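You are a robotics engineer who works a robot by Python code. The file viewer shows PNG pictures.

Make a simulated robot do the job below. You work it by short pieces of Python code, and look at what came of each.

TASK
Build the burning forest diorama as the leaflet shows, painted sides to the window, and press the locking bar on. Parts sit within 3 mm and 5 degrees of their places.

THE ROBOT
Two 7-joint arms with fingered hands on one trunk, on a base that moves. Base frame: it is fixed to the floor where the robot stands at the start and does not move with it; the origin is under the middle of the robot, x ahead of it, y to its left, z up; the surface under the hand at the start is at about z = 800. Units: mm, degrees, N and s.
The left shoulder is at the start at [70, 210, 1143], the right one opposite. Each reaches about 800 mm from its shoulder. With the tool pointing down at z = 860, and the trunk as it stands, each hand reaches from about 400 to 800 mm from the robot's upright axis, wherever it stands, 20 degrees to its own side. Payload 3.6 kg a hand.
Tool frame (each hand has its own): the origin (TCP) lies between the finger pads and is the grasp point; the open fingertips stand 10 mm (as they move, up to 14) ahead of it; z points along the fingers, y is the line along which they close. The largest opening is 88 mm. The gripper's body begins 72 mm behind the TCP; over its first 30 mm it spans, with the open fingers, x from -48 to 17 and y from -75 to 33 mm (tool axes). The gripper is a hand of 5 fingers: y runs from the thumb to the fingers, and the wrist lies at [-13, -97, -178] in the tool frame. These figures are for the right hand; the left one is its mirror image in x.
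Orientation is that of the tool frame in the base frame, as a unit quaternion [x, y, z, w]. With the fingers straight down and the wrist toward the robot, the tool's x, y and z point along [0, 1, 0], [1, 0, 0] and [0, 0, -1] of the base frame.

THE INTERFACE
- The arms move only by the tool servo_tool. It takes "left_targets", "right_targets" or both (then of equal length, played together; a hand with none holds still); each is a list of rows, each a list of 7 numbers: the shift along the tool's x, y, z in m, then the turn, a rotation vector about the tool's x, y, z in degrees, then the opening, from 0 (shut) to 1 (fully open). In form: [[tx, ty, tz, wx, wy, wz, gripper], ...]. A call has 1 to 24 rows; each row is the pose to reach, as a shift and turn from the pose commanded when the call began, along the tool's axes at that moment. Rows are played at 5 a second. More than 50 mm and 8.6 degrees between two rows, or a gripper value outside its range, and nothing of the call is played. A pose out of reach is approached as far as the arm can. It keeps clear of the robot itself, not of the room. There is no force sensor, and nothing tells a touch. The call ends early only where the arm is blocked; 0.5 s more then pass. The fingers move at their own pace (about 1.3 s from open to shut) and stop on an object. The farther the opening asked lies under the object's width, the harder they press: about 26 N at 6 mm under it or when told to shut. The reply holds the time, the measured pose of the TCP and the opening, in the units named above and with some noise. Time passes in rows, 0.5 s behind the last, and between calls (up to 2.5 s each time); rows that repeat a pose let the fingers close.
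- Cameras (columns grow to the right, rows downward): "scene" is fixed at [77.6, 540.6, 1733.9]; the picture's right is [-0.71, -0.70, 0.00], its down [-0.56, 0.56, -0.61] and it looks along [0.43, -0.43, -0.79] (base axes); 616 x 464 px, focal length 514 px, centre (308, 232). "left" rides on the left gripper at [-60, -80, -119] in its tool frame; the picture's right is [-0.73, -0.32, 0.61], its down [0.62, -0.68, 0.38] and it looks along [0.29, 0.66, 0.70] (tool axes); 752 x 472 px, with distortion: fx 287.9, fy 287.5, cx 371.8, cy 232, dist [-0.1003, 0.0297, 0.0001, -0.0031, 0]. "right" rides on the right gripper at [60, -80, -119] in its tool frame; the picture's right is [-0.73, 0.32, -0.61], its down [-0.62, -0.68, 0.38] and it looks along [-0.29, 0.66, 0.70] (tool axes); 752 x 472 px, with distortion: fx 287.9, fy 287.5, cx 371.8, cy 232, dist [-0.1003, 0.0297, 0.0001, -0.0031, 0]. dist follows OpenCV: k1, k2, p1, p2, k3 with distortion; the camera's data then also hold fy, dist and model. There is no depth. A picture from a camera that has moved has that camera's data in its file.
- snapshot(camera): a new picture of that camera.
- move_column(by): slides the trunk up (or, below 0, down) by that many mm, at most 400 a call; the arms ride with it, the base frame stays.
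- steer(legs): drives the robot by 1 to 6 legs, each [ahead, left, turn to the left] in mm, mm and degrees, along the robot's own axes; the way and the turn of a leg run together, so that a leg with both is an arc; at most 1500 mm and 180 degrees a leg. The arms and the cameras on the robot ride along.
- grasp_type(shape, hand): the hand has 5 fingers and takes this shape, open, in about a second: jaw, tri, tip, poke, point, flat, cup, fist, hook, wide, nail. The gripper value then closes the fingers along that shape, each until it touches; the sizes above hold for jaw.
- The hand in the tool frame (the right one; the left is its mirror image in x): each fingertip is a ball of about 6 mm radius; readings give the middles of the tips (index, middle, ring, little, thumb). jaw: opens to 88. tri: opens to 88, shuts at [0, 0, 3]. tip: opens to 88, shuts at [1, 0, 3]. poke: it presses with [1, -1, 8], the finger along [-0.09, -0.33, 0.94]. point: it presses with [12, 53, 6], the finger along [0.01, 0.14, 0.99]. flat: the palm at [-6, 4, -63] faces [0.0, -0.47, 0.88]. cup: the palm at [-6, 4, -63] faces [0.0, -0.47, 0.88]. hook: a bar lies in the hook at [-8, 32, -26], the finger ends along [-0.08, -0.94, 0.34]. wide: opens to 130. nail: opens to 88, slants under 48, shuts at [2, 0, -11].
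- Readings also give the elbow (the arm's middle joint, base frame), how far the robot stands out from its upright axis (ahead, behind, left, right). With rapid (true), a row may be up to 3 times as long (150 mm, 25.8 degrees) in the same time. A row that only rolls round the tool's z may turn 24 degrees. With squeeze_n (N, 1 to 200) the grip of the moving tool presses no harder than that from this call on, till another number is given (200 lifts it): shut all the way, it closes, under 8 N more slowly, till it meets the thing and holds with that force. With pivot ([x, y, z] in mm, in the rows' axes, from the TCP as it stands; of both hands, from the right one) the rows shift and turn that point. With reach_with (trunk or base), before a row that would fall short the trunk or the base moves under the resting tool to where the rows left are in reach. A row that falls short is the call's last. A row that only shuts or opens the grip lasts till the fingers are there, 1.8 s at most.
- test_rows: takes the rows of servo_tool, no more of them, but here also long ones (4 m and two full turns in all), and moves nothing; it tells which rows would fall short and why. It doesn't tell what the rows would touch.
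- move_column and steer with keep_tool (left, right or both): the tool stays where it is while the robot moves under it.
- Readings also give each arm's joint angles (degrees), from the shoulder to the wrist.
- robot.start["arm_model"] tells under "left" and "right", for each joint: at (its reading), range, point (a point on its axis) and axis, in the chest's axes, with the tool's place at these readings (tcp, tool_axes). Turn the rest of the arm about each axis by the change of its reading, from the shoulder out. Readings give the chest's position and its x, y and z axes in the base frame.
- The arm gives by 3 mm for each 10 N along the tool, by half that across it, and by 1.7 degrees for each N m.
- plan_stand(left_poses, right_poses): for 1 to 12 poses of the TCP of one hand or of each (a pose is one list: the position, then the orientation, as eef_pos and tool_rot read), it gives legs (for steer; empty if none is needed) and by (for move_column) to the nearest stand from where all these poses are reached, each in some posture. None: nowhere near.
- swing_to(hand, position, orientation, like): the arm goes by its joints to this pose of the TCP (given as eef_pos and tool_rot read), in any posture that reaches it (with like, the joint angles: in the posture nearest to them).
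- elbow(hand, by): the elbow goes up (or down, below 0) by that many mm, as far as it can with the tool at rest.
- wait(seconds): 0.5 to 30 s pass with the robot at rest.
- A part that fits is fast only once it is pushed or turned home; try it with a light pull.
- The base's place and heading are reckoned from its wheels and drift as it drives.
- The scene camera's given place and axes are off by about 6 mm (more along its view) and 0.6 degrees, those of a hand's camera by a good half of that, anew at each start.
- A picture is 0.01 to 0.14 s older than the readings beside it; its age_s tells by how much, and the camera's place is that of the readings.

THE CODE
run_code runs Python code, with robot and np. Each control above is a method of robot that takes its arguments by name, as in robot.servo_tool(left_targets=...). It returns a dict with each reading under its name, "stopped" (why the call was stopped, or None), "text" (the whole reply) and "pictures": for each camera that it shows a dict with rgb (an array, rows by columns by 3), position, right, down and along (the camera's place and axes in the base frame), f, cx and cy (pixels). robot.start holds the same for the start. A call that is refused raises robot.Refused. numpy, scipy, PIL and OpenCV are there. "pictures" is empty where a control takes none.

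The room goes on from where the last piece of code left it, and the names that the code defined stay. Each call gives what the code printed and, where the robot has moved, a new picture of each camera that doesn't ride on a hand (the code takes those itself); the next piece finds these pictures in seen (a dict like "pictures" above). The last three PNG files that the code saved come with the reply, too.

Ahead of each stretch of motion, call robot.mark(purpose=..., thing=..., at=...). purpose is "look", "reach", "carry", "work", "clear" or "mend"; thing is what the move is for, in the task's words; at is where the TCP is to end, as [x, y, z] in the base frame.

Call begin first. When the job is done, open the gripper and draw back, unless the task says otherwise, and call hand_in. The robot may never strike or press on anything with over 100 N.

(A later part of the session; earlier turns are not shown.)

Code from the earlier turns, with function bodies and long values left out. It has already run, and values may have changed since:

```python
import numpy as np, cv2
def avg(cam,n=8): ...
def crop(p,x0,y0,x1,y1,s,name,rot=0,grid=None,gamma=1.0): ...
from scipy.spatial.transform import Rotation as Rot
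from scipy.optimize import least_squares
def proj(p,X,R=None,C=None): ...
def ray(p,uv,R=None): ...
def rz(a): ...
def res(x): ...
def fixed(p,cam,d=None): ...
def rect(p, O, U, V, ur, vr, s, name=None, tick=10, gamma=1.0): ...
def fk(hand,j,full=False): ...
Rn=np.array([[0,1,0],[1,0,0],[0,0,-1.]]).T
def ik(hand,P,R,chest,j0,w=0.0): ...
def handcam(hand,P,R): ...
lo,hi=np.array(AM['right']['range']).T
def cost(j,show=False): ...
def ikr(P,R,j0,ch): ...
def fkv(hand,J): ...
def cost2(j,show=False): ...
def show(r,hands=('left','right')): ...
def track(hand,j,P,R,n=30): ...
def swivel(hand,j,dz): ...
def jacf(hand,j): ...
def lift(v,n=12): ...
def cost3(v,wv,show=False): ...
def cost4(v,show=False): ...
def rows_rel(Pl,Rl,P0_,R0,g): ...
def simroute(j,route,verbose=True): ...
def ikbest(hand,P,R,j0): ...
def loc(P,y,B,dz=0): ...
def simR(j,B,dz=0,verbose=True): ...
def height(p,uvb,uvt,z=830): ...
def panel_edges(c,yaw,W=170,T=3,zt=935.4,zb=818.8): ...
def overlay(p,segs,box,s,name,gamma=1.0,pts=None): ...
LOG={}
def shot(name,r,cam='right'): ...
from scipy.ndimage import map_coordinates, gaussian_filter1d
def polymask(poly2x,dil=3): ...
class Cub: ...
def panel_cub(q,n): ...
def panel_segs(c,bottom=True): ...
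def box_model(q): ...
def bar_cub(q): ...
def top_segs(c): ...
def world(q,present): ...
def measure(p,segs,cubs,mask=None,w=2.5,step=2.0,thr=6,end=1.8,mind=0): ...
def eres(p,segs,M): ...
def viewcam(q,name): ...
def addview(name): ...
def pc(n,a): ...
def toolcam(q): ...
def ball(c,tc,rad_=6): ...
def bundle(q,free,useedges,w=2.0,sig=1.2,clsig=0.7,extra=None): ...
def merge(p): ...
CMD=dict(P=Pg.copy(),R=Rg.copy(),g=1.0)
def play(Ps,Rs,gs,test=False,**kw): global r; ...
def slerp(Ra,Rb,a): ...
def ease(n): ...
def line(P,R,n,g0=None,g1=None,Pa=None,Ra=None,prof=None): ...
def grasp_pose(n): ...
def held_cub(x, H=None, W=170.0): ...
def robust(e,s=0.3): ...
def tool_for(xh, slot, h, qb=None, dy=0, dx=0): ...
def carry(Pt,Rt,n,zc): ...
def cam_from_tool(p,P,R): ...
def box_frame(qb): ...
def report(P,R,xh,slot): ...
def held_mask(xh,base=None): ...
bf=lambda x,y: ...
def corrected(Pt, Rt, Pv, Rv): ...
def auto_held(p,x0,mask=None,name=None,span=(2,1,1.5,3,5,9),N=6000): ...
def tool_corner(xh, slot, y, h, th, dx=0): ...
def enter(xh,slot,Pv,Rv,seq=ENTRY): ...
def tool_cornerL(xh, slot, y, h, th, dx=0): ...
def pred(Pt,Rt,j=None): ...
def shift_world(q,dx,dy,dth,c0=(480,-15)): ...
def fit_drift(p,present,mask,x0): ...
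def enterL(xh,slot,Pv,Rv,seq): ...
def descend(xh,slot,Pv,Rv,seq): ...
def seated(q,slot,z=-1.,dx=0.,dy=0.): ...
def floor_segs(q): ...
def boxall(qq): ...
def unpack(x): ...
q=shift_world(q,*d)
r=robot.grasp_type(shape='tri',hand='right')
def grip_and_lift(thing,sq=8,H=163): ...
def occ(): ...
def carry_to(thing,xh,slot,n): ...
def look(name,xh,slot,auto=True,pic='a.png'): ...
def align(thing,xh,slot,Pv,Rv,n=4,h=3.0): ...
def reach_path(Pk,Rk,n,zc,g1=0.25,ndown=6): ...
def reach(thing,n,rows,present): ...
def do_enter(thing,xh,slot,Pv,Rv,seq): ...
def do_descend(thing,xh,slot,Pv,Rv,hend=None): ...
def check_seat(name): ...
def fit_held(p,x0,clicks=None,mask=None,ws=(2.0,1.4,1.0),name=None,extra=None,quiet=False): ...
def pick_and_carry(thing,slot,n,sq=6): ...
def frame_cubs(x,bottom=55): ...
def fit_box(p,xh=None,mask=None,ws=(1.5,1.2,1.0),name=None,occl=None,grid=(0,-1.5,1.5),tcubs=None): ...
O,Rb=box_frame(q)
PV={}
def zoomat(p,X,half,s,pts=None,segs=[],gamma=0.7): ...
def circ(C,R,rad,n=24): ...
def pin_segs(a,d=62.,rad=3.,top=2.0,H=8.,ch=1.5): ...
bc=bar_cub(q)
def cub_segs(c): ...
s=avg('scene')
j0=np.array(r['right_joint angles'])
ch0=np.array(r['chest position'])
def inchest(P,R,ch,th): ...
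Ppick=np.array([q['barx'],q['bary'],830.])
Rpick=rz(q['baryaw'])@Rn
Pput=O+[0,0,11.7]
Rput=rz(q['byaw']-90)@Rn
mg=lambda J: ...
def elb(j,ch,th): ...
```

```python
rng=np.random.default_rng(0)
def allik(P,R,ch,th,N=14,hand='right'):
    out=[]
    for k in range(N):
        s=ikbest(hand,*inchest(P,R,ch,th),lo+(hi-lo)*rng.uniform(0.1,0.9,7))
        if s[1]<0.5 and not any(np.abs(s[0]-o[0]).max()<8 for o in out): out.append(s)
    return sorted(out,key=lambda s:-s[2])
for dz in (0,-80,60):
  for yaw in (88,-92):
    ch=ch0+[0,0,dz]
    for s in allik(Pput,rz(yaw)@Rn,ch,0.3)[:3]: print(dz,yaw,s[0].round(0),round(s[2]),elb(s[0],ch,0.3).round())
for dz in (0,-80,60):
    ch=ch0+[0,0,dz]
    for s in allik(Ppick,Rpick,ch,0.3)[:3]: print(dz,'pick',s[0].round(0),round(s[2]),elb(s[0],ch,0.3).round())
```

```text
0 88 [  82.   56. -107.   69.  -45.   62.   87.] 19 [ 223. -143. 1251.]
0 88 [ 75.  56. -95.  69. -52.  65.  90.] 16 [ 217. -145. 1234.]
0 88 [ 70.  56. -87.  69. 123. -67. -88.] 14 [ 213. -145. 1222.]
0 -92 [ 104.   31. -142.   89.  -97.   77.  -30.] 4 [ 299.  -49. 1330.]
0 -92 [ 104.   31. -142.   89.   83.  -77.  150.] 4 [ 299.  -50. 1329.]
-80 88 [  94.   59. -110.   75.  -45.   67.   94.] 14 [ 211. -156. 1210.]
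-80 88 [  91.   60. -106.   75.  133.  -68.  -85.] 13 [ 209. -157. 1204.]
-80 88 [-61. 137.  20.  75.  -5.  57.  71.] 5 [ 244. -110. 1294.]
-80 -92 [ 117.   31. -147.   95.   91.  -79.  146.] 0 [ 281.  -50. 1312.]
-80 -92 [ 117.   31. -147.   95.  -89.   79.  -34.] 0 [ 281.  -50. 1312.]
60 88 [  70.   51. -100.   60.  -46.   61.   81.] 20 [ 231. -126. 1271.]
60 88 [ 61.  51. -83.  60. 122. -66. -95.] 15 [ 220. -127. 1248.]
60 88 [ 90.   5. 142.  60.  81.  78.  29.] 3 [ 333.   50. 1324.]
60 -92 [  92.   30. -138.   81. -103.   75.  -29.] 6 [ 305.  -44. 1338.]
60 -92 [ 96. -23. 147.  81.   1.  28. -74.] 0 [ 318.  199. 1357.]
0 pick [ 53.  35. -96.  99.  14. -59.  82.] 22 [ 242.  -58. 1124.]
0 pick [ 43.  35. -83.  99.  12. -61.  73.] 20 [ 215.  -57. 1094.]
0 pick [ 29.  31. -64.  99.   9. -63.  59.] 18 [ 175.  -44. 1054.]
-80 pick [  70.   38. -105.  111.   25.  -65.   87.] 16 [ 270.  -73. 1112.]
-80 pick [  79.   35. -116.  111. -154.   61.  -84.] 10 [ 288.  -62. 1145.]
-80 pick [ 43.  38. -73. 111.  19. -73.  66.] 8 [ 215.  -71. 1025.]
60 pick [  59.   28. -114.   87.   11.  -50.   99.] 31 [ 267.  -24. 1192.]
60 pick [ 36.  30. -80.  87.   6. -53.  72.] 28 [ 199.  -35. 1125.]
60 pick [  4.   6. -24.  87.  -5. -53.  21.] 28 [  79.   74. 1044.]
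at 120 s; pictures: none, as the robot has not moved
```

```python
def tilt(phi,psi): return Rot.from_euler('yx',[phi,psi],degrees=True).as_matrix()   # in tool axes
for dz in (0,-50):
  for phi in (-15,-8,0,8,15):
    for psi in (-6,0,6):
        ch=ch0+[0,0,dz];T=tilt(phi,psi)
        a=ikbest('right',*inchest(Ppick,Rpick@T,ch,0.3),j0)
        b=ikbest('right',*inchest(Pput,Rput@T,ch,0.3),np.array([104,31,-142,89,-97,77,-30.]))
        print(dz,phi,psi,'pick',a[0].round(0),round(a[1],1),round(a[2]),'| put',b[0].round(0),round(b[1],1),round(b[2]),'wrist',(Rput@T@[-13,-97,-178]).round())
```

```text
0 -15 -6 pick [  78.   15. -136.   98. -160.   69.  -68.] 0.0 4 | put [ 101.   22. -147.   75.  -84.   81.  -46.] 16.0 0 wrist [ 37. 114. 164.]
0 -15 0 pick [  77.   18. -130.   96. -154.   67.  -77.] 0.0 10 | put [ 102.   23. -147.   74.  -80.   80.  -51.] 0.0 0 wrist [ 37.  96. 175.]
0 -15 6 pick [  76.   19. -126.   94. -147.   65.  -87.] 0.0 16 | put [ 102.   28. -144.   75.  -80.   78.  -54.] 0.0 3 wrist [ 36.  77. 184.]
0 -8 -6 pick [  81.   17. -139.   99. -164.   62.  -60.] 0.0 0 | put [ 102.   23. -147.   80.  -88.   81.  -38.] 0.0 0 wrist [ 16. 115. 167.]
0 -8 0 pick [  75.   24. -126.   98. -159.   61.  -77.] 0.0 5 | put [ 103.   27. -145.   81.  -88.   78.  -41.] 0.0 2 wrist [ 15.  97. 178.]
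0 -8 6 pick [  73.   25. -121.   95. -150.   60.  -88.] 0.0 14 | put [ 103.   32. -141.   82.  -88.   76.  -44.] 0.0 5 wrist [ 15.  77. 187.]
0 0 -6 pick [  87.   13. -147.  100. -164.   53.  -47.] 15.0 0 | put [ 104.   26. -146.   87.  -96.   78.  -28.] 0.0 1 wrist [ -9. 115. 167.]
0 0 0 pick [  69.   31. -118.   99. -163.   55.  -80.] 0.0 1 | put [ 104.   31. -142.   89.  -97.   77.  -30.] 0.0 4 wrist [-10.  97. 178.]
0 0 6 pick [  69.   31. -114.   96. -152.   54.  -90.] 0.0 12 | put [ 103.   36. -138.   90.  -98.   75.  -34.] 0.0 6 wrist [-10.  78. 187.]
0 8 -6 pick [  28.   36.  -62.   99. -164.   50. -123.] 26.8 0 | put [ 104.   29. -146.   94. -105.   78.  -17.] 0.0 1 wrist [-34. 116. 163.]
0 8 0 pick [  51.   38.  -94.   99. -164.   50.  -96.] 1.4 0 | put [ 104.   35. -141.   95. -107.   76.  -20.] 0.0 5 wrist [-34.  98. 174.]
0 8 6 pick [  59.   37. -102.   97. -153.   48.  -96.] 0.0 11 | put [ 102.   40. -137.   96. -108.   74.  -24.] 0.0 7 wrist [-35.  79. 184.]
0 15 -6 pick [   2.   14.  -22.   99. -164.   50. -161.] 4.9 0 | put [ 104.   30. -146.   99. -113.   78.   -8.] 0.0 1 wrist [-55. 116. 158.]
0 15 0 pick [  35.   39.  -72.   98. -161.   45. -111.] 0.0 3 | put [ 103.   37. -141.  100. -115.   76.  -11.] 0.0 5 wrist [-55.  99. 169.]
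0 15 6 pick [  48.   40.  -86.   96. -151.   44. -106.] 0.0 13 | put [ 102.   43. -136.  101. -116.   74.  -15.] 0.0 7 wrist [-56.  81. 178.]
-50 -15 -6 pick [  87.   17. -136.  106. -156.   72.  -68.] 0.0 8 | put [ 108.   25. -147.   82.  -83.   81.  -47.] 33.9 0 wrist [ 37. 114. 164.]
-50 -15 0 pick [  85.   19. -131.  104. -149.   69.  -78.] 0.0 12 | put [ 109.   26. -147.   80.  -80.   81.  -51.] 13.8 0 wrist [ 37.  96. 175.]
-50 -15 6 pick [  84.   21. -127.  102. -142.   67.  -87.] 0.0 14 | put [ 110.   28. -147.   79.  -76.   80.  -55.] 0.0 0 wrist [ 36.  77. 184.]
-50 -8 -6 pick [  83.   24. -130.  108. -161.   67.  -70.] 0.0 3 | put [ 110.   26. -147.   86.  -87.   81.  -40.] 16.0 0 wrist [ 16. 115. 167.]
-50 -8 0 pick [  81.   26. -125.  106. -154.   65.  -80.] 0.0 10 | put [ 111.   27. -147.   86.  -84.   80.  -43.] 0.0 0 wrist [ 15.  97. 178.]
-50 -8 6 pick [  81.   27. -121.  103. -145.   63.  -88.] 0.0 18 | put [ 111.   32. -144.   86.  -83.   78.  -46.] 0.0 3 wrist [ 15.  77. 187.]
-50 0 -6 pick [  94.   17. -146.  109. -164.   55.  -49.] 3.9 0 | put [ 111.   27. -147.   92.  -93.   81.  -30.] 0.4 0 wrist [ -9. 115. 167.]
-50 0 0 pick [  75.   34. -116.  107. -157.   59.  -83.] 0.0 7 | put [ 113.   31. -146.   93.  -92.   78.  -33.] 0.0 1 wrist [-10.  97. 178.]
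-50 0 6 pick [  75.   34. -114.  104. -147.   58.  -91.] 0.0 17 | put [ 112.   36. -142.   93.  -93.   76.  -36.] 0.0 5 wrist [-10.  78. 187.]
-50 8 -6 pick [  53.   43.  -90.  108. -164.   55.  -98.] 14.2 0 | put [ 113.   30. -147.   98. -101.   80.  -20.] 0.0 0 wrist [-34. 116. 163.]
-50 8 0 pick [  61.   41.  -99.  107. -159.   54.  -93.] 0.0 5 | put [ 113.   35. -144.   99. -102.   77.  -22.] 0.0 3 wrist [-34.  98. 174.]
-50 8 6 pick [  67.   39. -104.  104. -148.   53.  -96.] 0.0 16 | put [ 112.   40. -140.  100. -102.   76.  -26.] 0.0 5 wrist [-35.  79. 184.]
-50 15 -6 pick [  12.   30.  -38.  108. -164.   55. -137.] 1.6 0 | put [ 113.   32. -147.  103. -109.   79.  -11.] 0.0 0 wrist [-55. 116. 158.]
-50 15 0 pick [  48.   44.  -84.  107. -157.   49. -102.] 0.0 7 | put [ 113.   37. -144.  104. -110.   77.  -13.] 0.0 3 wrist [-55.  99. 169.]
-50 15 6 pick [  56.   43.  -90.  104. -147.   49. -103.] 0.0 17 | put [ 112.   43. -140.  105. -110.   75.  -17.] 0.0 6 wrist [-56.  81. 178.]
at 120 s; pictures: none, as the robot has not moved
```

```python
for nm in ['pre_or','pre_bk','pre_red','pre_ye','rel_or','rel_red']: print(nm,LOG[nm]['open'],LOG[nm]['tips'].tolist())
T=tilt(0,3.5)
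Rpk=Rpick@T
Ppk=np.array([q['barx'],q['bary'],840.])
def path_to_bar(Pk,Rk,N=15,zc=985.,g1=0.45):
    Pa,Ra=CMD['P'],CMD['R'];Ps=[];Rs=[];gs=[]
    sm=lambda u:0.5-0.5*np.cos(np.pi*np.clip(u,0,1))
    for i in range(1,N+1):
        t=sm((i-1.0)/11.0);P=Pa+(Pk-Pa)*t
        zz=Pa[2]+(zc-Pa[2])*np.sin(np.pi/2*min(1,i/3));P[2]=zz+(Pk[2]-zz)*sm((i-6.5)/(N-6.5))
        Ps.append(P);Rs.append(slerp(Ra,Rk,sm((i-1.)/10)));gs.append(CMD['g']+(g1-CMD['g'])*np.clip((i-2)/5,0,1))
    return Ps,Rs,gs
pth=path_to_bar(Ppk,Rpk)
j=j0.copy();Pf,Rf_=fk('right',j0)
for P_,R_ in zip(*pth[:2]):
    j=track('right',j,Pf+(P_-CMD['P']),R_@CMD['R'].T@Rf_,3)[-1];print(P_.round(),j.round(),elb(j,ch0,0.3).round())
print(robot.test_rows(right_targets=rows_rel(pth[0],pth[1],CMD['P'],CMD['R'],pth[2]))['text'][:500])
```

```text
pre_or 22.5 [[7.5, 17.0, 2.7], [-6.9, 17.0, 3.5], [-21.7, -5.3, -47.1], [-30.2, -8.0, -51.9], [0.2, -17.5, 2.9]]
pre_bk 20.6 [[7.2, 16.9, 3.7], [-6.7, 17.5, 2.9], [-21.0, -5.8, -47.1], [-29.7, -6.7, -52.6], [-0.3, -18.4, 2.9]]
pre_red 23.0 [[7.6, 17.0, 2.3], [-7.0, 17.0, 2.8], [-20.9, -5.7, -47.7], [-31.1, -7.2, -51.6], [0.0, -17.6, 2.4]]
pre_ye 22.9 [[7.0, 16.8, 2.9], [-6.5, 17.5, 2.4], [-21.7, -6.6, -47.4], [-30.3, -6.7, -52.0], [-1.1, -17.7, 1.4]]
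rel_or 9.7 [[6.3, 10.7, 4.2], [-6.4, 11.2, 3.0], [-21.0, -5.8, -47.1], [-29.7, -6.7, -52.6], [0.4, -12.5, 3.4]]
rel_red 11.5 [[7.2, 10.7, 2.2], [-6.9, 11.0, 3.1], [-21.7, -6.6, -47.4], [-30.4, -7.6, -53.5], [0.5, -12.3, 2.5]]
[446. -10. 970.] [  90.   75. -121.  120. -159.   46.  -94.] [ 135. -196. 1272.]
[445.  -5. 981.] [  92.   75. -121.  121. -156.   47.  -96.] [ 134. -196. 1276.]
[445.   8. 985.] [  92.   73. -121.  122. -154.   49.  -97.] [ 142. -193. 1277.]
[444.  29. 985.] [  92.   70. -121.  123. -153.   51.  -96.] [ 158. -187. 1278.]
[444.  56. 985.] [  92.   66. -120.  124. -151.   53.  -95.] [ 178. -176. 1279.]
[443.  87. 985.] [  92.   61. -119.  124. -148.   56.  -94.] [ 202. -162. 1280.]
[442. 119. 984.] [  92.   55. -118.  123. -146.   58.  -93.] [ 226. -144. 1281.]
[441. 150. 974.] [  90.   49. -118.  121. -145.   60.  -92.] [ 249. -122. 1276.]
[440. 177. 956.] [  88.   44. -117.  118. -145.   60.  -90.] [ 268. -100. 1265.]
[440. 198. 932.] [  84.   39. -117.  114. -147.   60.  -88.] [ 281.  -79. 1250.]
[439. 211. 906.] [  81.   36. -118.  110. -149.   59.  -86.] [ 289.  -63. 1232.]
[439. 216. 880.] [  77.   34. -118.  107. -152.   58.  -85.] [ 290.  -53. 1216.]
[439. 216. 859.] [  75.   32. -119.  104. -154.   56.  -83.] [ 289.  -48. 1203.]
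[439. 216. 845.] [  73.   31. -119.  101. -156.   55.  -83.] [ 289.  -44. 1194.]
[439. 216. 840.] [  72.   31. -119.  100. -157.   55.  -83.] [ 288.  -42. 1191.]
every row is in reach
right fingertips at the last pose, as now bent (base frame): [[449.0, 223.0, 835.0], [451.0, 209.0, 836.0], [439.0, 193.0, 887.0], [440.0, 184.0, 893.0], [427.0, 213.0, 838.0]]
at 120 s; pictures: scene
```

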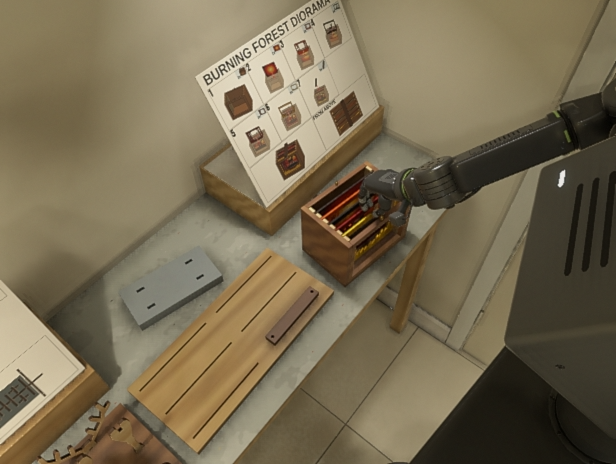

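```python
robot.mark(purpose='reach',thing='locking bar',at=Ppk.round(1).tolist())
play(*pth)
p=shot('pre_bar',r);m=merge(p);pc=cam_from_tool(p,m['Pm'],m['Rm'])
overlay(pc,cub_segs(bar_cub(q)),(130,110,560,440),3.4,'a.png',gamma=0.7)
```

```text
t 123.2 stopped None chest [-38.1, 306.0, 1289.4] base [-39.8, 305.8, 0.3] out [538.0, 267.0, 583.0, 421.0]
  right [439.4, 216.1, 839.2] [-0.01  3.66  7.47] open 38.5 j [70.8, 31.5, -116.8, 99.8, -156.5, 54.8, -84.5] elb [285.3, -41.7, 1189.5]
  cmd [439.13 215.76 840.  ] tips [[7.3, 26.1, 4.4], [-6.7, 25.9, 3.1], [-20.9, -6.1, -46.7], [-30.2, -6.4, -51.2], [-0.2, -26.2, 1.4]]
at 123 s; pictures: scene, a.png
```

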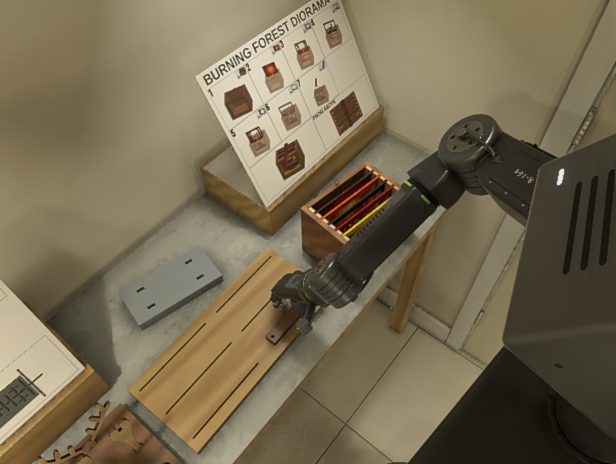

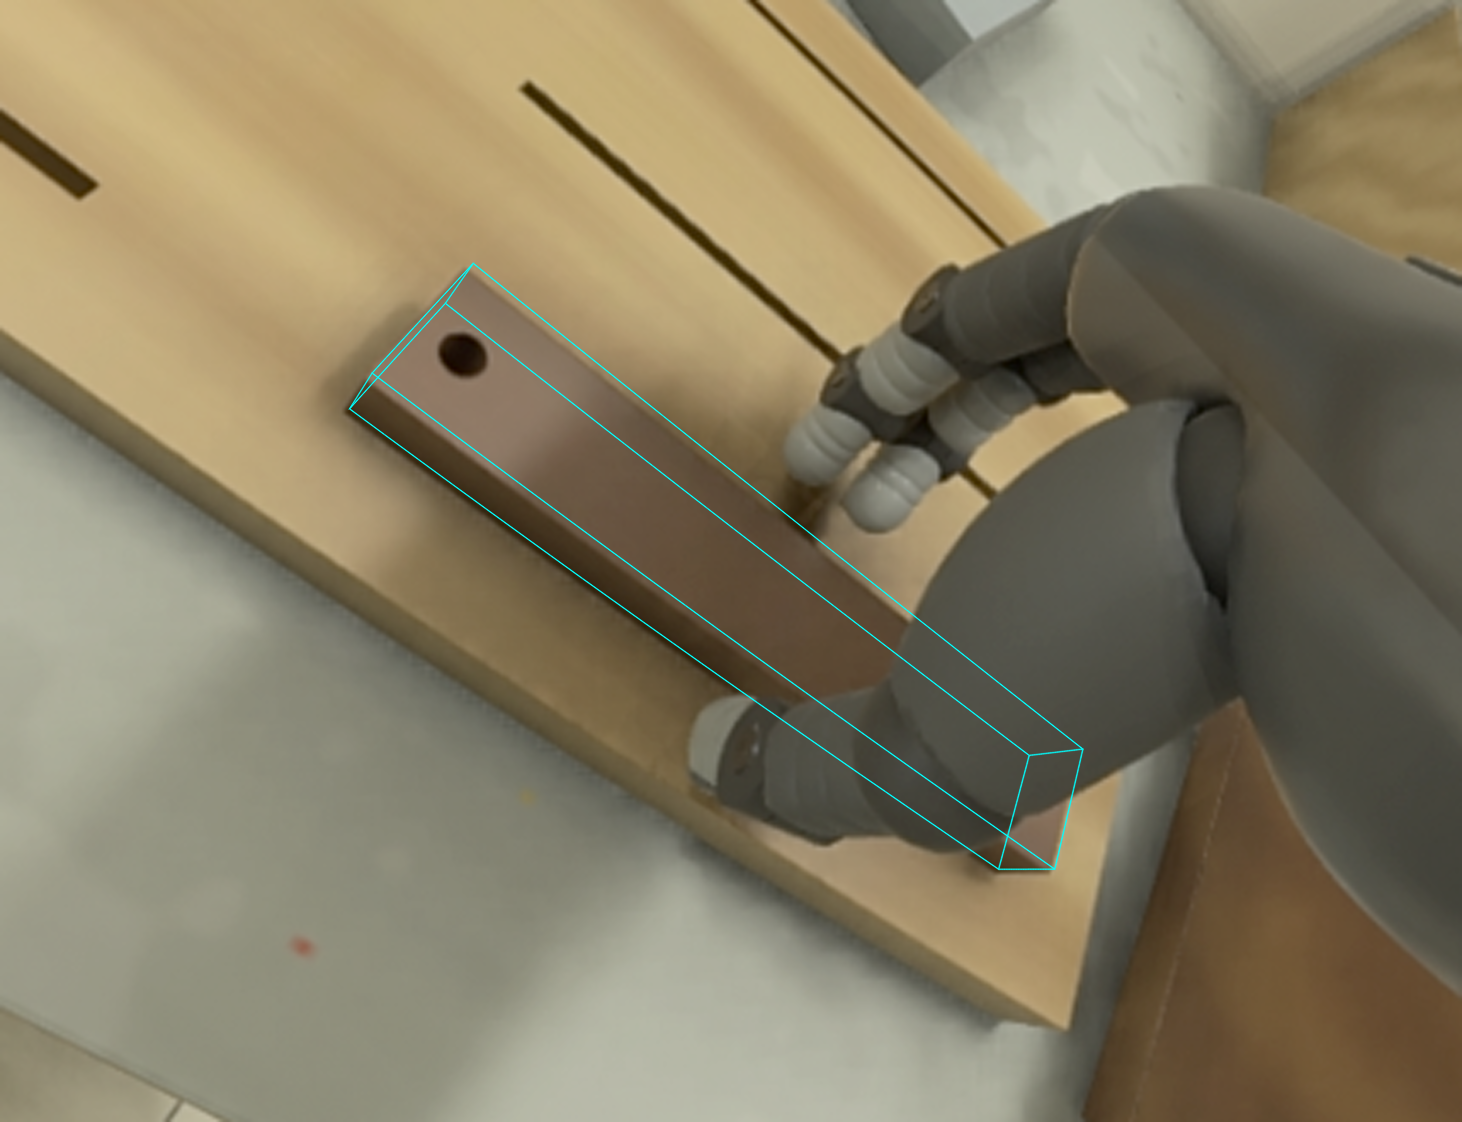

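```python
BL,BW,BT,HR=140.,24.,14.,3.3
def bar_t(x):
    # x: centre of the bar in the tool frame and its turn; bar axes: x along its length (tool x), y across (= -tool y), z up
    R=Rot.from_rotvec(x[3:6],degrees=True).as_matrix()@np.diag([1.,-1,-1])
    return Cub(np.array(x[:3],float),R,[BL/2,BW/2,BT/2])
def bar_segs(c,hr=None):
    s=cub_segs(c)
    for a in (1,-1): s+=circ(c.c+c.R@[a*62,0,BT/2+0.01],c.R,HR if hr is None else hr,8)
    return np.array(s)
def hole_meas(p,c,a,mask):
    # dark hole's outline, by radial profiles
    img=p.get('rgbf',p['rgb'].astype(float)).sum(2);C=c.c+c.R@[a*62,0,BT/2];u0=proj(p,C)[0]
    if mask[int(round(u0[1])),int(round(u0[0]))]: return np.zeros((0,2))
    out=[];rr=np.arange(0.5,6,0.05)
    for t in np.linspace(0,2*np.pi,25)[:-1]:
        X=C+rr[:,None]*(c.R@[np.cos(t),np.sin(t),0]);uv=proj(p,X)
        if mask[uv[:,1].round().astype(int),uv[:,0].round().astype(int)].any(): continue
        v=map_coordinates(img,[uv[:,1],uv[:,0]],order=1);g=gaussian_filter1d(v,4,order=1,mode='nearest');k=np.argmax(g)
        if g[k]>0.8 and 0<k<len(rr)-1: out.append(uv[k])
    return np.array(out).reshape(-1,2)
def hole_res(p,c,a,U,hr):
    C=c.c+c.R@[a*62,0,BT/2];n=c.R[:,2];V=np.array([ray(p,u) for u in U]).reshape(-1,3)
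    X=p['position']+V*(((C-p['position'])@n)/(V@n))[:,None]
    return (np.linalg.norm(X-C,axis=1)-hr)*p['f']/np.linalg.norm(C-p['position'])
def fit_bar(p,x0,mask,ws=(2.5,1.6,1.2,1.0),name=None,prior=None,box=(200,150,480,400)):
    tc=toolcam(q);tc['rgb']=p['rgb'];tc['rgbf']=p.get('rgbf',p['rgb'].astype(float));x=np.r_[x0[:6],HR]
    sg=lambda x:np.array(cub_segs(bar_t(x)))
    for w in ws:
        c=bar_t(x);c2=Cub(c.c,c.R,np.array(c.h)-0.02);M=measure(tc,sg(x),[c2],mask,w=w,step=1.5,thr=4);U=hole_meas(tc,c,1,mask)
        f=lambda x:np.r_[robust(eres(tc,sg(x),M))/0.6,robust(hole_res(tc,bar_t(x),1,U,x[6]))/0.6,(x[:6]-x0[:6])/(np.full(6,5.) if prior is None else prior)]
        s=least_squares(f,x,max_nfev=20);x=s.x
    e=eres(tc,sg(x),M);sd=np.sqrt(np.diag(np.linalg.inv(s.jac.T@s.jac)))
    print('bar',x.round(2),'sd',sd.round(2),'n',np.bincount(M[:,0].astype(int),minlength=12),len(U),'med',np.median(abs(e)).round(2),'score',round(np.exp(-(e/0.25)**2).sum()))
    print('   mean res',[round(e[M[:,0]==i].mean(),2) for i in range(12) if (M[:,0]==i).sum()>2])
    if name: overlay(tc,[],box,5,name,gamma=0.7,pts=np.r_[M[:,2:4],U])
    return x[:6]
def polymask(*polys,dil=3):
    m=np.zeros((472,752),np.uint8)
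    for P in polys: cv2.fillPoly(m,[np.round(np.array(P)).astype(np.int32)],1)
    return cv2.dilate(m,np.ones((2*dil+1,2*dil+1),np.uint8))
cv=lambda pts:[(130+x/3.4,110+y/3.4) for x,y in pts]
Mpre=polymask(cv([(688,750),(720,695),(885,685),(930,570),(1050,430),(1240,400),(1240,700),(1060,800),(990,848),(820,845),(700,790)]),cv([(783,450),(900,300),(1150,190),(1100,390),(880,535),(810,488)]),dil=2)
bc=bar_cub(q);Rbar=bc.R@np.array([[0,1,0],[-1,0,0],[0,0,1.]]).T@np.diag([1,1,1.])
Rbar=np.stack([bc.R[:,1],-bc.R[:,0],bc.R[:,2]],1)
x0=np.r_[m['Rm'].T@(bc.c-m['Pm']),Rot.from_matrix(m['Rm'].T@Rbar@np.diag([1.,-1,-1])).as_rotvec(degrees=True)];print(x0)
xb0=fit_bar(p,x0,Mpre,name='a.png')
```

```text
[-0.6   0.67 13.59 -3.56  0.03 -0.06]
bar [-0.24  0.3  14.92 -3.93 -0.82  0.36  3.51] sd [0.06 0.1  0.16 0.19 0.17 0.09 0.07] n [ 99  28 100  11   0   0  88   0   0   9   1   6] 24 med 0.08 score 249
   mean res [np.float64(0.1), np.float64(0.09), np.float64(0.01), np.float64(-0.14), np.float64(0.03), np.float64(-0.03), np.float64(0.07)]
at 123 s; pictures: a.png
```

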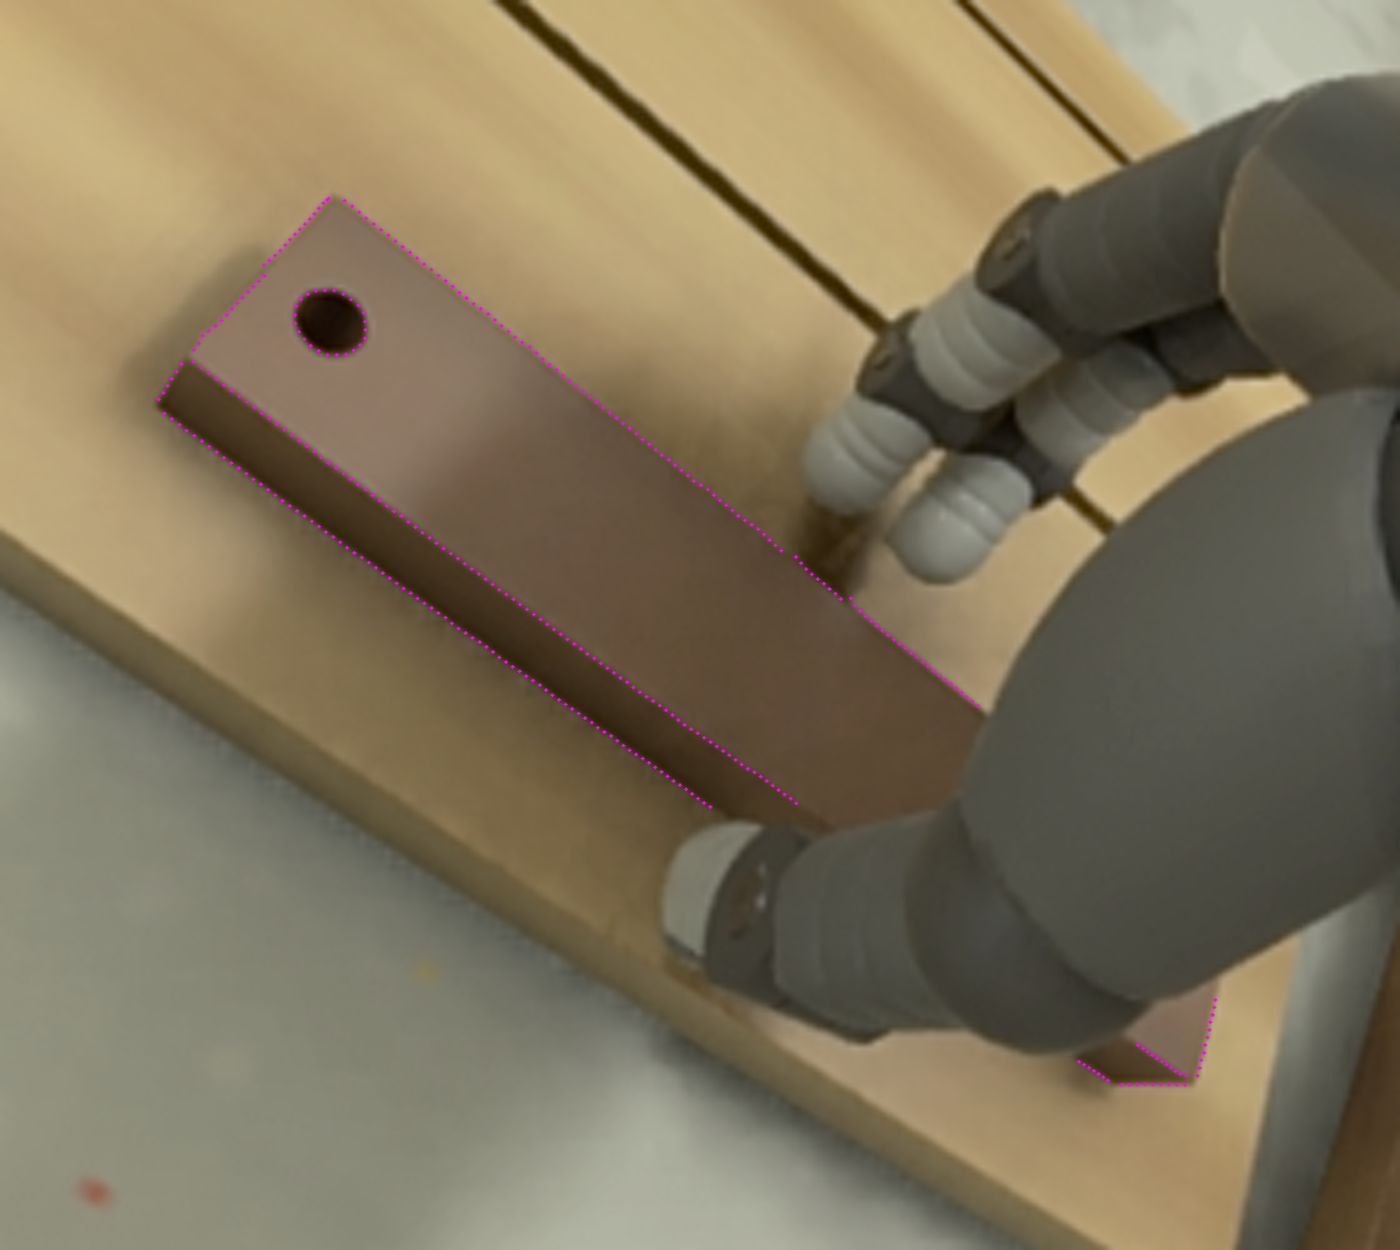

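```python
for BL,BW,BT in [(140,24,14),(139.8,23.8,13.8),(139.8,23.8,14),(139.7,23.7,14),(140,23.85,14)]:
    print(BL,BW,BT);xb0=fit_bar(p,x0,Mpre)
BL,BW,BT=139.85,23.82,13.95
xb0=fit_bar(p,x0,Mpre)
c=bar_t(xb0);print(m['Pm']+m['Rm']@c.c, Rot.from_matrix(m['Rm']@c.R).as_euler('xyz',degrees=True), m['Pm'])
```

```text
140 24 14
bar [-0.24  0.3  14.92 -3.93 -0.82  0.36  3.51] sd [0.06 0.1  0.16 0.19 0.17 0.09 0.07] n [ 99  28 100  11   0   0  88   0   0   9   1   6] 24 med 0.08 score 249
   mean res [np.float64(0.1), np.float64(0.09), np.float64(0.01), np.float64(-0.14), np.float64(0.03), np.float64(-0.03), np.float64(0.07)]
139.8 23.8 13.8
bar [-0.2  -0.23 14.09 -3.82 -0.23  0.07  3.47] sd [0.06 0.09 0.16 0.19 0.17 0.09 0.07] n [ 99  28 100  11   0   1  88   0   0   9   1   6] 24 med 0.07 score 264
   mean res [np.float64(0.05), np.float64(0.06), np.float64(0.0), np.float64(-0.12), np.float64(0.02), np.float64(-0.05), np.float64(0.1)]
139.8 23.8 14
bar [-0.21 -0.08 14.36 -4.08 -0.43  0.17  3.48] sd [0.06 0.09 0.16 0.18 0.17 0.09 0.07] n [ 99  28 100  11   0   1  88   0   0   9   1   6] 24 med 0.07 score 259
   mean res [np.float64(0.07), np.float64(0.09), np.float64(0.0), np.float64(-0.1), np.float64(0.03), np.float64(-0.01), np.float64(0.03)]
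139.7 23.7 14
bar [-0.19 -0.27 14.07 -4.16 -0.24  0.07  3.46] sd [0.06 0.09 0.16 0.18 0.16 0.09 0.07] n [ 99  28 100  11   0   1  88   0   0   9   1   6] 24 med 0.07 score 264
   mean res [np.float64(0.05), np.float64(0.07), np.float64(0.0), np.float64(-0.08), np.float64(0.03), np.float64(0.0), np.float64(0.02)]
140 23.85 14
bar [-0.22  0.04 14.53 -4.05 -0.49  0.2   3.49] sd [0.06 0.09 0.16 0.18 0.17 0.09 0.07] n [ 99  28 101  11   0   1  88   0   0   9   1   6] 24 med 0.07 score 261
   mean res [np.float64(0.07), np.float64(0.13), np.float64(0.0), np.float64(-0.11), np.float64(0.03), np.float64(-0.02), np.float64(0.2)]
bar [-0.22 -0.07 14.35 -4.   -0.4   0.15  3.48] sd [0.06 0.09 0.16 0.19 0.17 0.09 0.07] n [ 99  28 100  11   0   1  88   0   0   9   1   6] 24 med 0.07 score 260
   mean res [np.float64(0.07), np.float64(0.06), np.float64(0.0), np.float64(-0.11), np.float64(0.03), np.float64(-0.02), np.float64(0.07)]
[438.29 216.04 824.7 ] [-0.44  0.44 97.37] [439.22 216.39 839.02]
at 123 s; pictures: none, as the robot has not moved
```

```python
BL,BW,BT=139.75,23.75,13.8
Pg=CMD['P']+CMD['R']@[-0.2,-0.3,9.3]
robot.mark(purpose='reach',thing='locking bar',at=Pg.round(1).tolist())
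Pa=CMD['P'].copy()
play([Pa+(Pg-Pa)*0.6,Pg,Pg,Pg],[CMD['R']]*4,[0.40,0.34,0,0],squeeze_n=6)
p=shot('grip_bar',r)
crop(p,200,150,480,400,5,'a.png',gamma=0.7,grid=20)
```

```text
t 125.2 stopped None chest [-38.2, 306.1, 1289.4] base [-39.8, 305.8, 0.3] out [530.0, 267.0, 583.0, 419.0]
  right [437.6, 215.3, 830.5] [0.16 3.65 7.47] open 18.6 j [69.7, 31.1, -116.9, 98.6, -157.4, 54.3, -84.0] elb [285.6, -40.3, 1182.5]
  cmd [438.3  215.45 830.74] tips [[6.6, 15.9, 4.1], [-8.4, 15.9, 2.7], [-21.6, -6.3, -49.7], [-30.3, -7.1, -55.2], [0.0, -17.1, 3.5]]
at 125 s; pictures: scene, a.png
```

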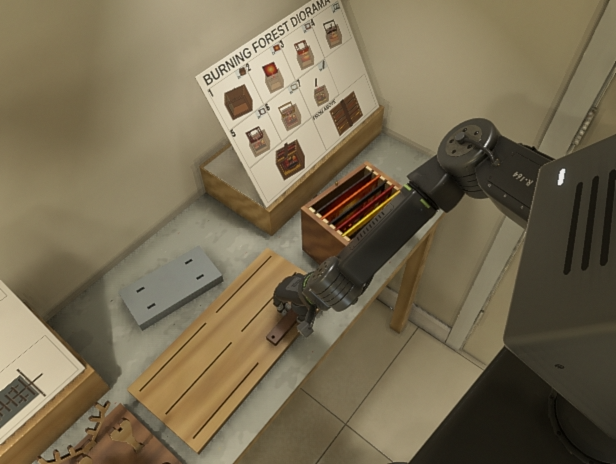

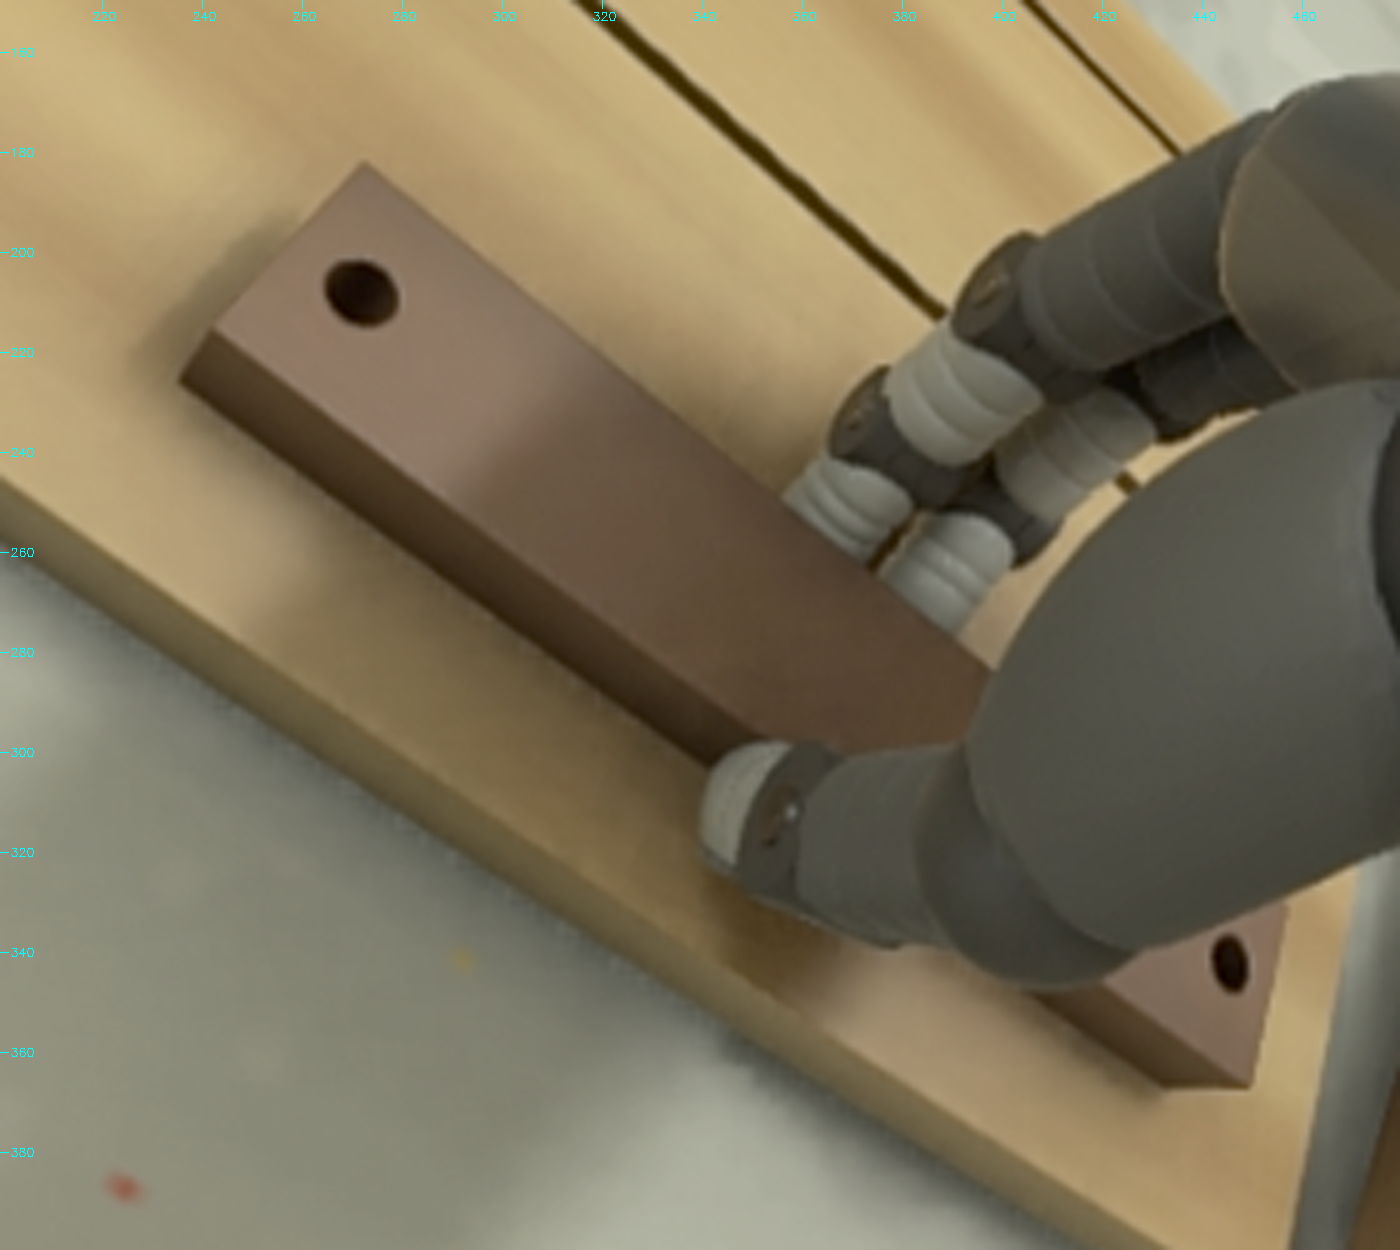

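```python
cv=lambda pts:[(200+x/5,150+y/5) for x,y in pts]
MB=polymask(cv([(700,820),(715,765),(770,738),(850,755),(965,742),(1000,650),(1120,490),(1300,395),(1400,380),(1400,845),(1150,950),(1060,990),(990,975),(935,945),(880,945),(750,895),(705,855)]),cv([(783,497),(830,420),(1010,235),(1280,105),(1300,390),(1160,440),(1020,565),(960,635),(880,580)]),dil=2)
def fit_bar(p,x0,mask=None,ws=(2.5,1.6,1.2,1.0),name=None,prior=None,box=(200,150,480,400),quiet=False):
    mask=MB if mask is None else mask
    tc=toolcam(q);tc['rgb']=p['rgb'];tc['rgbf']=p.get('rgbf',p['rgb'].astype(float));x=np.r_[x0[:6],3.45]
    sg=lambda x:np.array(cub_segs(bar_t(x)))
    hm=cv2.erode(mask,np.ones((5,5),np.uint8))
    for w in ws:
        c=bar_t(x);c2=Cub(c.c,c.R,np.array(c.h)-0.02);M=measure(tc,sg(x),[c2],mask,w=w,step=1.5,thr=4);U=hole_meas(tc,c,1,hm);U2=hole_meas(tc,c,-1,hm)
        f=lambda x:np.r_[robust(eres(tc,sg(x),M))/0.6,robust(hole_res(tc,bar_t(x),1,U,x[6]))/0.6,robust(hole_res(tc,bar_t(x),-1,U2,x[6]))/0.6,(x[:6]-x0[:6])/(np.full(6,5.) if prior is None else prior)]
        s=least_squares(f,x,max_nfev=20);x=s.x
    e=eres(tc,sg(x),M);sd=np.sqrt(np.diag(np.linalg.inv(s.jac.T@s.jac)));sc=np.exp(-(e/0.25)**2).sum()
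    if not quiet:
        print('bar',x.round(2),'sd',sd.round(2),'n',np.bincount(M[:,0].astype(int),minlength=12),len(U),len(U2),'med',np.median(abs(e)).round(2),'score',round(sc))
        print('   mean res',[float(round(e[M[:,0]==i].mean(),2)) for i in range(12) if (M[:,0]==i).sum()>2])
    if name: overlay(tc,[],box,5,name,gamma=0.7,pts=np.r_[M[:,2:4],U,U2])
    fit_bar.score=sc
    return x[:6]
xb1=fit_bar(p,np.array([0,0,5.,-3.8,0,0]),ws=(4,2.5,1.6,1.2,1.0),name='a.png')
m=merge(p);c=bar_t(xb1);print(m['Pm']+m['Rm']@c.c, Rot.from_matrix(m['Rm']@c.R).as_euler('xyz',degrees=True))
def tool_for_bar(x,h,dxy=(0,0),rot=(0,0,0)):
    # tool pose that holds the bar over the pins, its underside h over the rim
    O,Rb=box_frame(q);c=bar_t(x);Rt=Rb@Rot.from_euler('xyz',rot,degrees=True).as_matrix()@c.R.T
    return O+Rb@[dxy[0],dxy[1],h+7]-Rt@c.c,Rt
Pt,Rt=tool_for_bar(xb1,22);print(Pt,Rot.from_matrix(Rt@Rn.T).as_euler('xyz',degrees=True))
def bar_carry(Pt,Rt,N=22,zc=1000.):
    Pa,Ra=CMD['P'],CMD['R'];Ps=[];Rs=[];sm=lambda u:0.5-0.5*np.cos(np.pi*np.clip(u,0,1))
    for i in range(1,N+1):
        t=sm((i-4.5)/(N-5.5));P=Pa+(Pt-Pa)*t
        zz=Pa[2]+(zc-Pa[2])*sm(i/10.);P[2]=zz+(Pt[2]-zz)*sm((i-(N-6))/6)
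        Ps.append(P);Rs.append(slerp(Ra,Rt,np.interp(i,[3,4,5,6,N-3,N-2,N-1],[0,.015,.05,.11,.955,.99,1])))
    return Ps,Rs,[0.0]*N
pth=bar_carry(Pt,Rt);j0=np.array(r['right_joint angles']);j=j0.copy();Pf,Rf_=fk('right',j0)
for P_,R_ in zip(*pth[:2]):
    j=track('right',j,Pf+(P_-CMD['P']),R_@CMD['R'].T@Rf_,3)[-1];cc=Cub(P_+R_@c.c,R_@c.R,c.h);print(P_.round(),j.round(),elb(j,ch0,0.3).round(),'low end',cc.pt([-1,0,-1]).round())
print(robot.test_rows(right_targets=rows_rel(pth[0],pth[1],CMD['P'],CMD['R'],pth[2]))['text'][:500])
```

```text
bar [-0.73 -1.11  5.74 -3.48 -0.18  0.05  3.48] sd [0.06 0.09 0.14 0.17 0.14 0.08 0.06] n [ 61  28 106  22   0   1 100   0   0  10   1   7] 24 19 med 0.06 score 272
   mean res [0.04, 0.03, 0.01, -0.01, 0.01, 0.01, 0.06]
[436.81 215.11 825.37] [ 0.05  0.11 97.47]
[481.31 -13.74 980.13] [  0.16   3.47 -91.88]
[438. 215. 835.] [  70.   31. -117.   99. -157.   55.  -84.] [ 285.  -43. 1183.] low end [446. 145. 823.]
[438. 215. 847.] [  72.   32. -117.  101. -156.   56.  -85.] [ 285.  -46. 1190.] low end [446. 145. 835.]
[438. 215. 866.] [  74.   33. -116.  104. -154.   57.  -86.] [ 287.  -52. 1201.] low end [446. 145. 853.]
[438. 215. 889.] [  76.   34. -115.  108. -151.   60.  -86.] [ 288.  -57. 1213.] low end [444. 145. 877.]
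[438. 215. 915.] [  79.   35. -114.  111. -148.   65.  -84.] [ 289.  -60. 1226.] low end [440. 144. 903.]
[439. 211. 942.] [  81.   36. -111.  114. -144.   71.  -81.] [ 290.  -62. 1237.] low end [434. 140. 929.]
[441. 203. 965.] [  83.   36. -109.  116. -140.   77.  -77.] [ 290.  -65. 1247.] low end [427. 133. 953.]
[443. 191. 984.] [  85.   37. -107.  117. -137.   81.  -74.] [ 288.  -70. 1255.] low end [422. 124. 971.]
[446. 176. 996.] [  86.   39. -106.  117. -135.   85.  -70.] [ 285.  -75. 1261.] low end [417. 111. 983.]
[ 449.  158. 1000.] [  86.   40. -105.  116. -133.   88.  -67.] [ 282.  -81. 1262.] low end [413.  97. 988.]
[ 453.  138. 1000.] [  86.   42. -105.  115. -132.   89.  -64.] [ 277.  -88. 1262.] low end [410.  82. 988.]
[ 457.  117. 1000.] [  85.   43. -104.  114. -131.   91.  -61.] [ 271.  -95. 1261.] low end [408.  66. 988.]
[ 461.   95. 1000.] [  85.   45. -104.  112. -129.   93.  -59.] [ 266. -102. 1261.] low end [407.  50. 988.]
[ 465.   74. 1000.] [  85.   46. -103.  110. -128.   94.  -56.] [ 261. -108. 1261.] low end [406.  35. 988.]
[ 469.   53. 1000.] [  85.   47. -103.  107. -126.   95.  -54.] [ 257. -112. 1261.] low end [406.  21. 988.]
[ 472.   34. 1000.] [  84.   48. -102.  105. -125.   96.  -51.] [ 254. -115. 1260.] low end [406.   9. 988.]
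[475.  18. 999.] [  84.   48. -101.  102. -123.   98.  -49.] [ 253. -116. 1259.] low end [407.   0. 986.]
[478.   4. 995.] [  83.   48. -101.   98. -121.   99.  -46.] [ 254. -115. 1256.] low end [408.  -5. 983.]
[480.  -6. 990.] [  82.   48. -100.   95. -120.  100.  -42.] [ 256. -112. 1253.] low end [409.  -7. 978.]
[481. -12. 985.] [  82.   47. -100.   92. -119.  100.  -41.] [ 257. -111. 1250.] low end [410.  -9. 973.]
[481. -14. 981.] [  81.   47. -100.   92. -119.  100.  -40.] [ 257. -110. 1248.] low end [411. -10. 969.]
[481. -14. 980.] [  81.   47. -100.   91. -119.  100.  -40.] [ 257. -110. 1248.] low end [411. -10. 968.]
every row is in reach
right fingertips at the last pose, as now bent (base frame): [[487.0, -31.0, 974.0], [472.0, -31.0, 975.0], [460.0, -11.0, 1030.0], [451.0, -10.0, 1035.0], [482.0, 2.0, 977.0]]
at 125 s; pictures: scene, a.png
```

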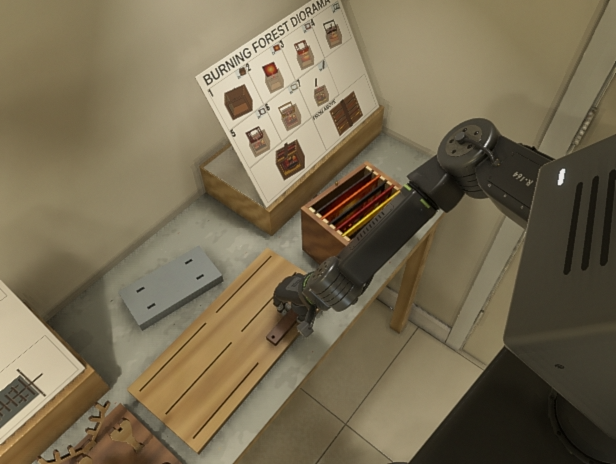

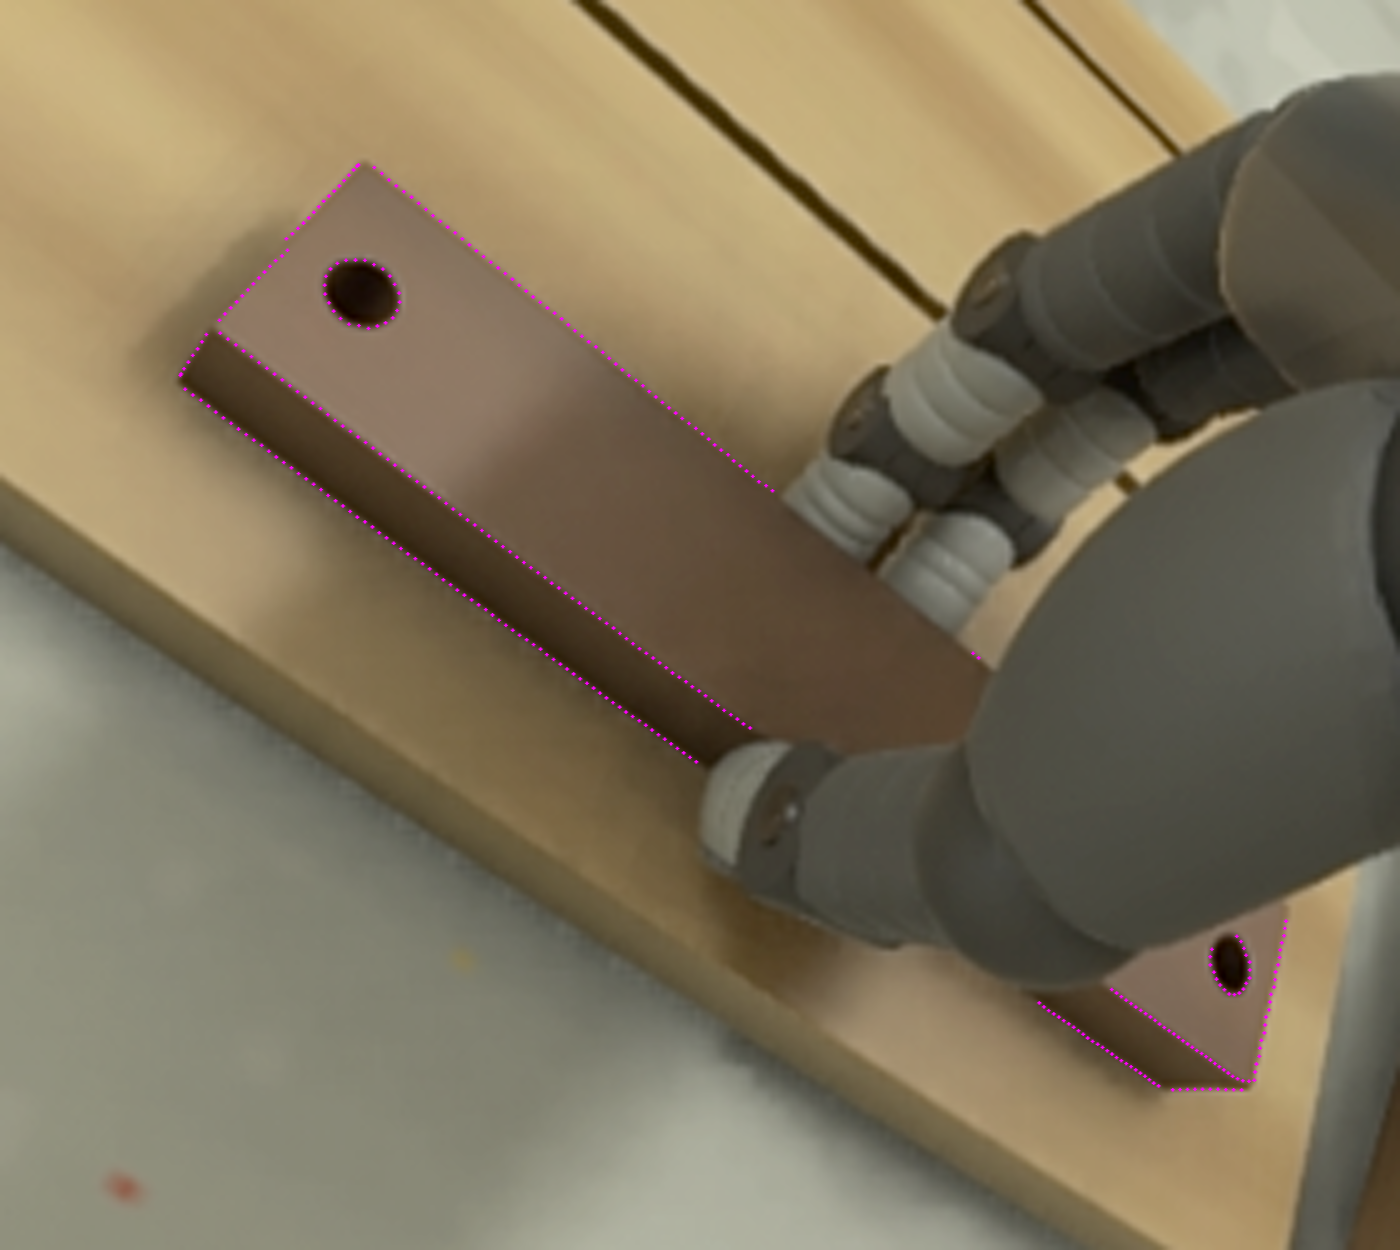

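```python
Pe,Re=tool_for_bar(xb1,-6)
txt=robot.test_rows(right_targets=rows_rel(pth[0]+[Pe],pth[1]+[Re],CMD['P'],CMD['R'],0.0))['text'];print(txt[:200])
assert txt.startswith('every row')
robot.mark(purpose='carry',thing='locking bar over the two pins',at=Pt.round(1).tolist())
play(*pth)
p=shot('over_bar',r)
crop(p,60,60,560,472,3,'a.png',gamma=0.7)
```

```text
every row is in reach
right fingertips at the last pose, as now bent (base frame): [[487.0, -31.0, 946.0], [472.0, -31.0, 947.0], [460.0, -11.0, 1002.0], [451.0, -10.0, 1007.0], [482.0, 2.0, 949.0]]
t 130.1 stopped None chest [-36.6, 306.1, 1292.7] base [-39.8, 305.8, 0.3] out [602.0, 267.0, 582.0, 457.0]
  right [481.6, -14.8, 979.5] [  0.06   3.44 -91.95] open 20.2 j [105.6, 36.9, -138.7, 92.0, -98.5, 78.0, -33.0] elb [286.9, -73.3, 1339.2]
  cmd [481.31 -13.74 980.13] tips [[6.6, 15.9, 4.1], [-8.4, 15.9, 2.7], [-21.2, -4.4, -54.9], [-31.1, -4.1, -58.9], [0.7, -17.5, 2.1]]
at 130 s; pictures: scene, a.png
```

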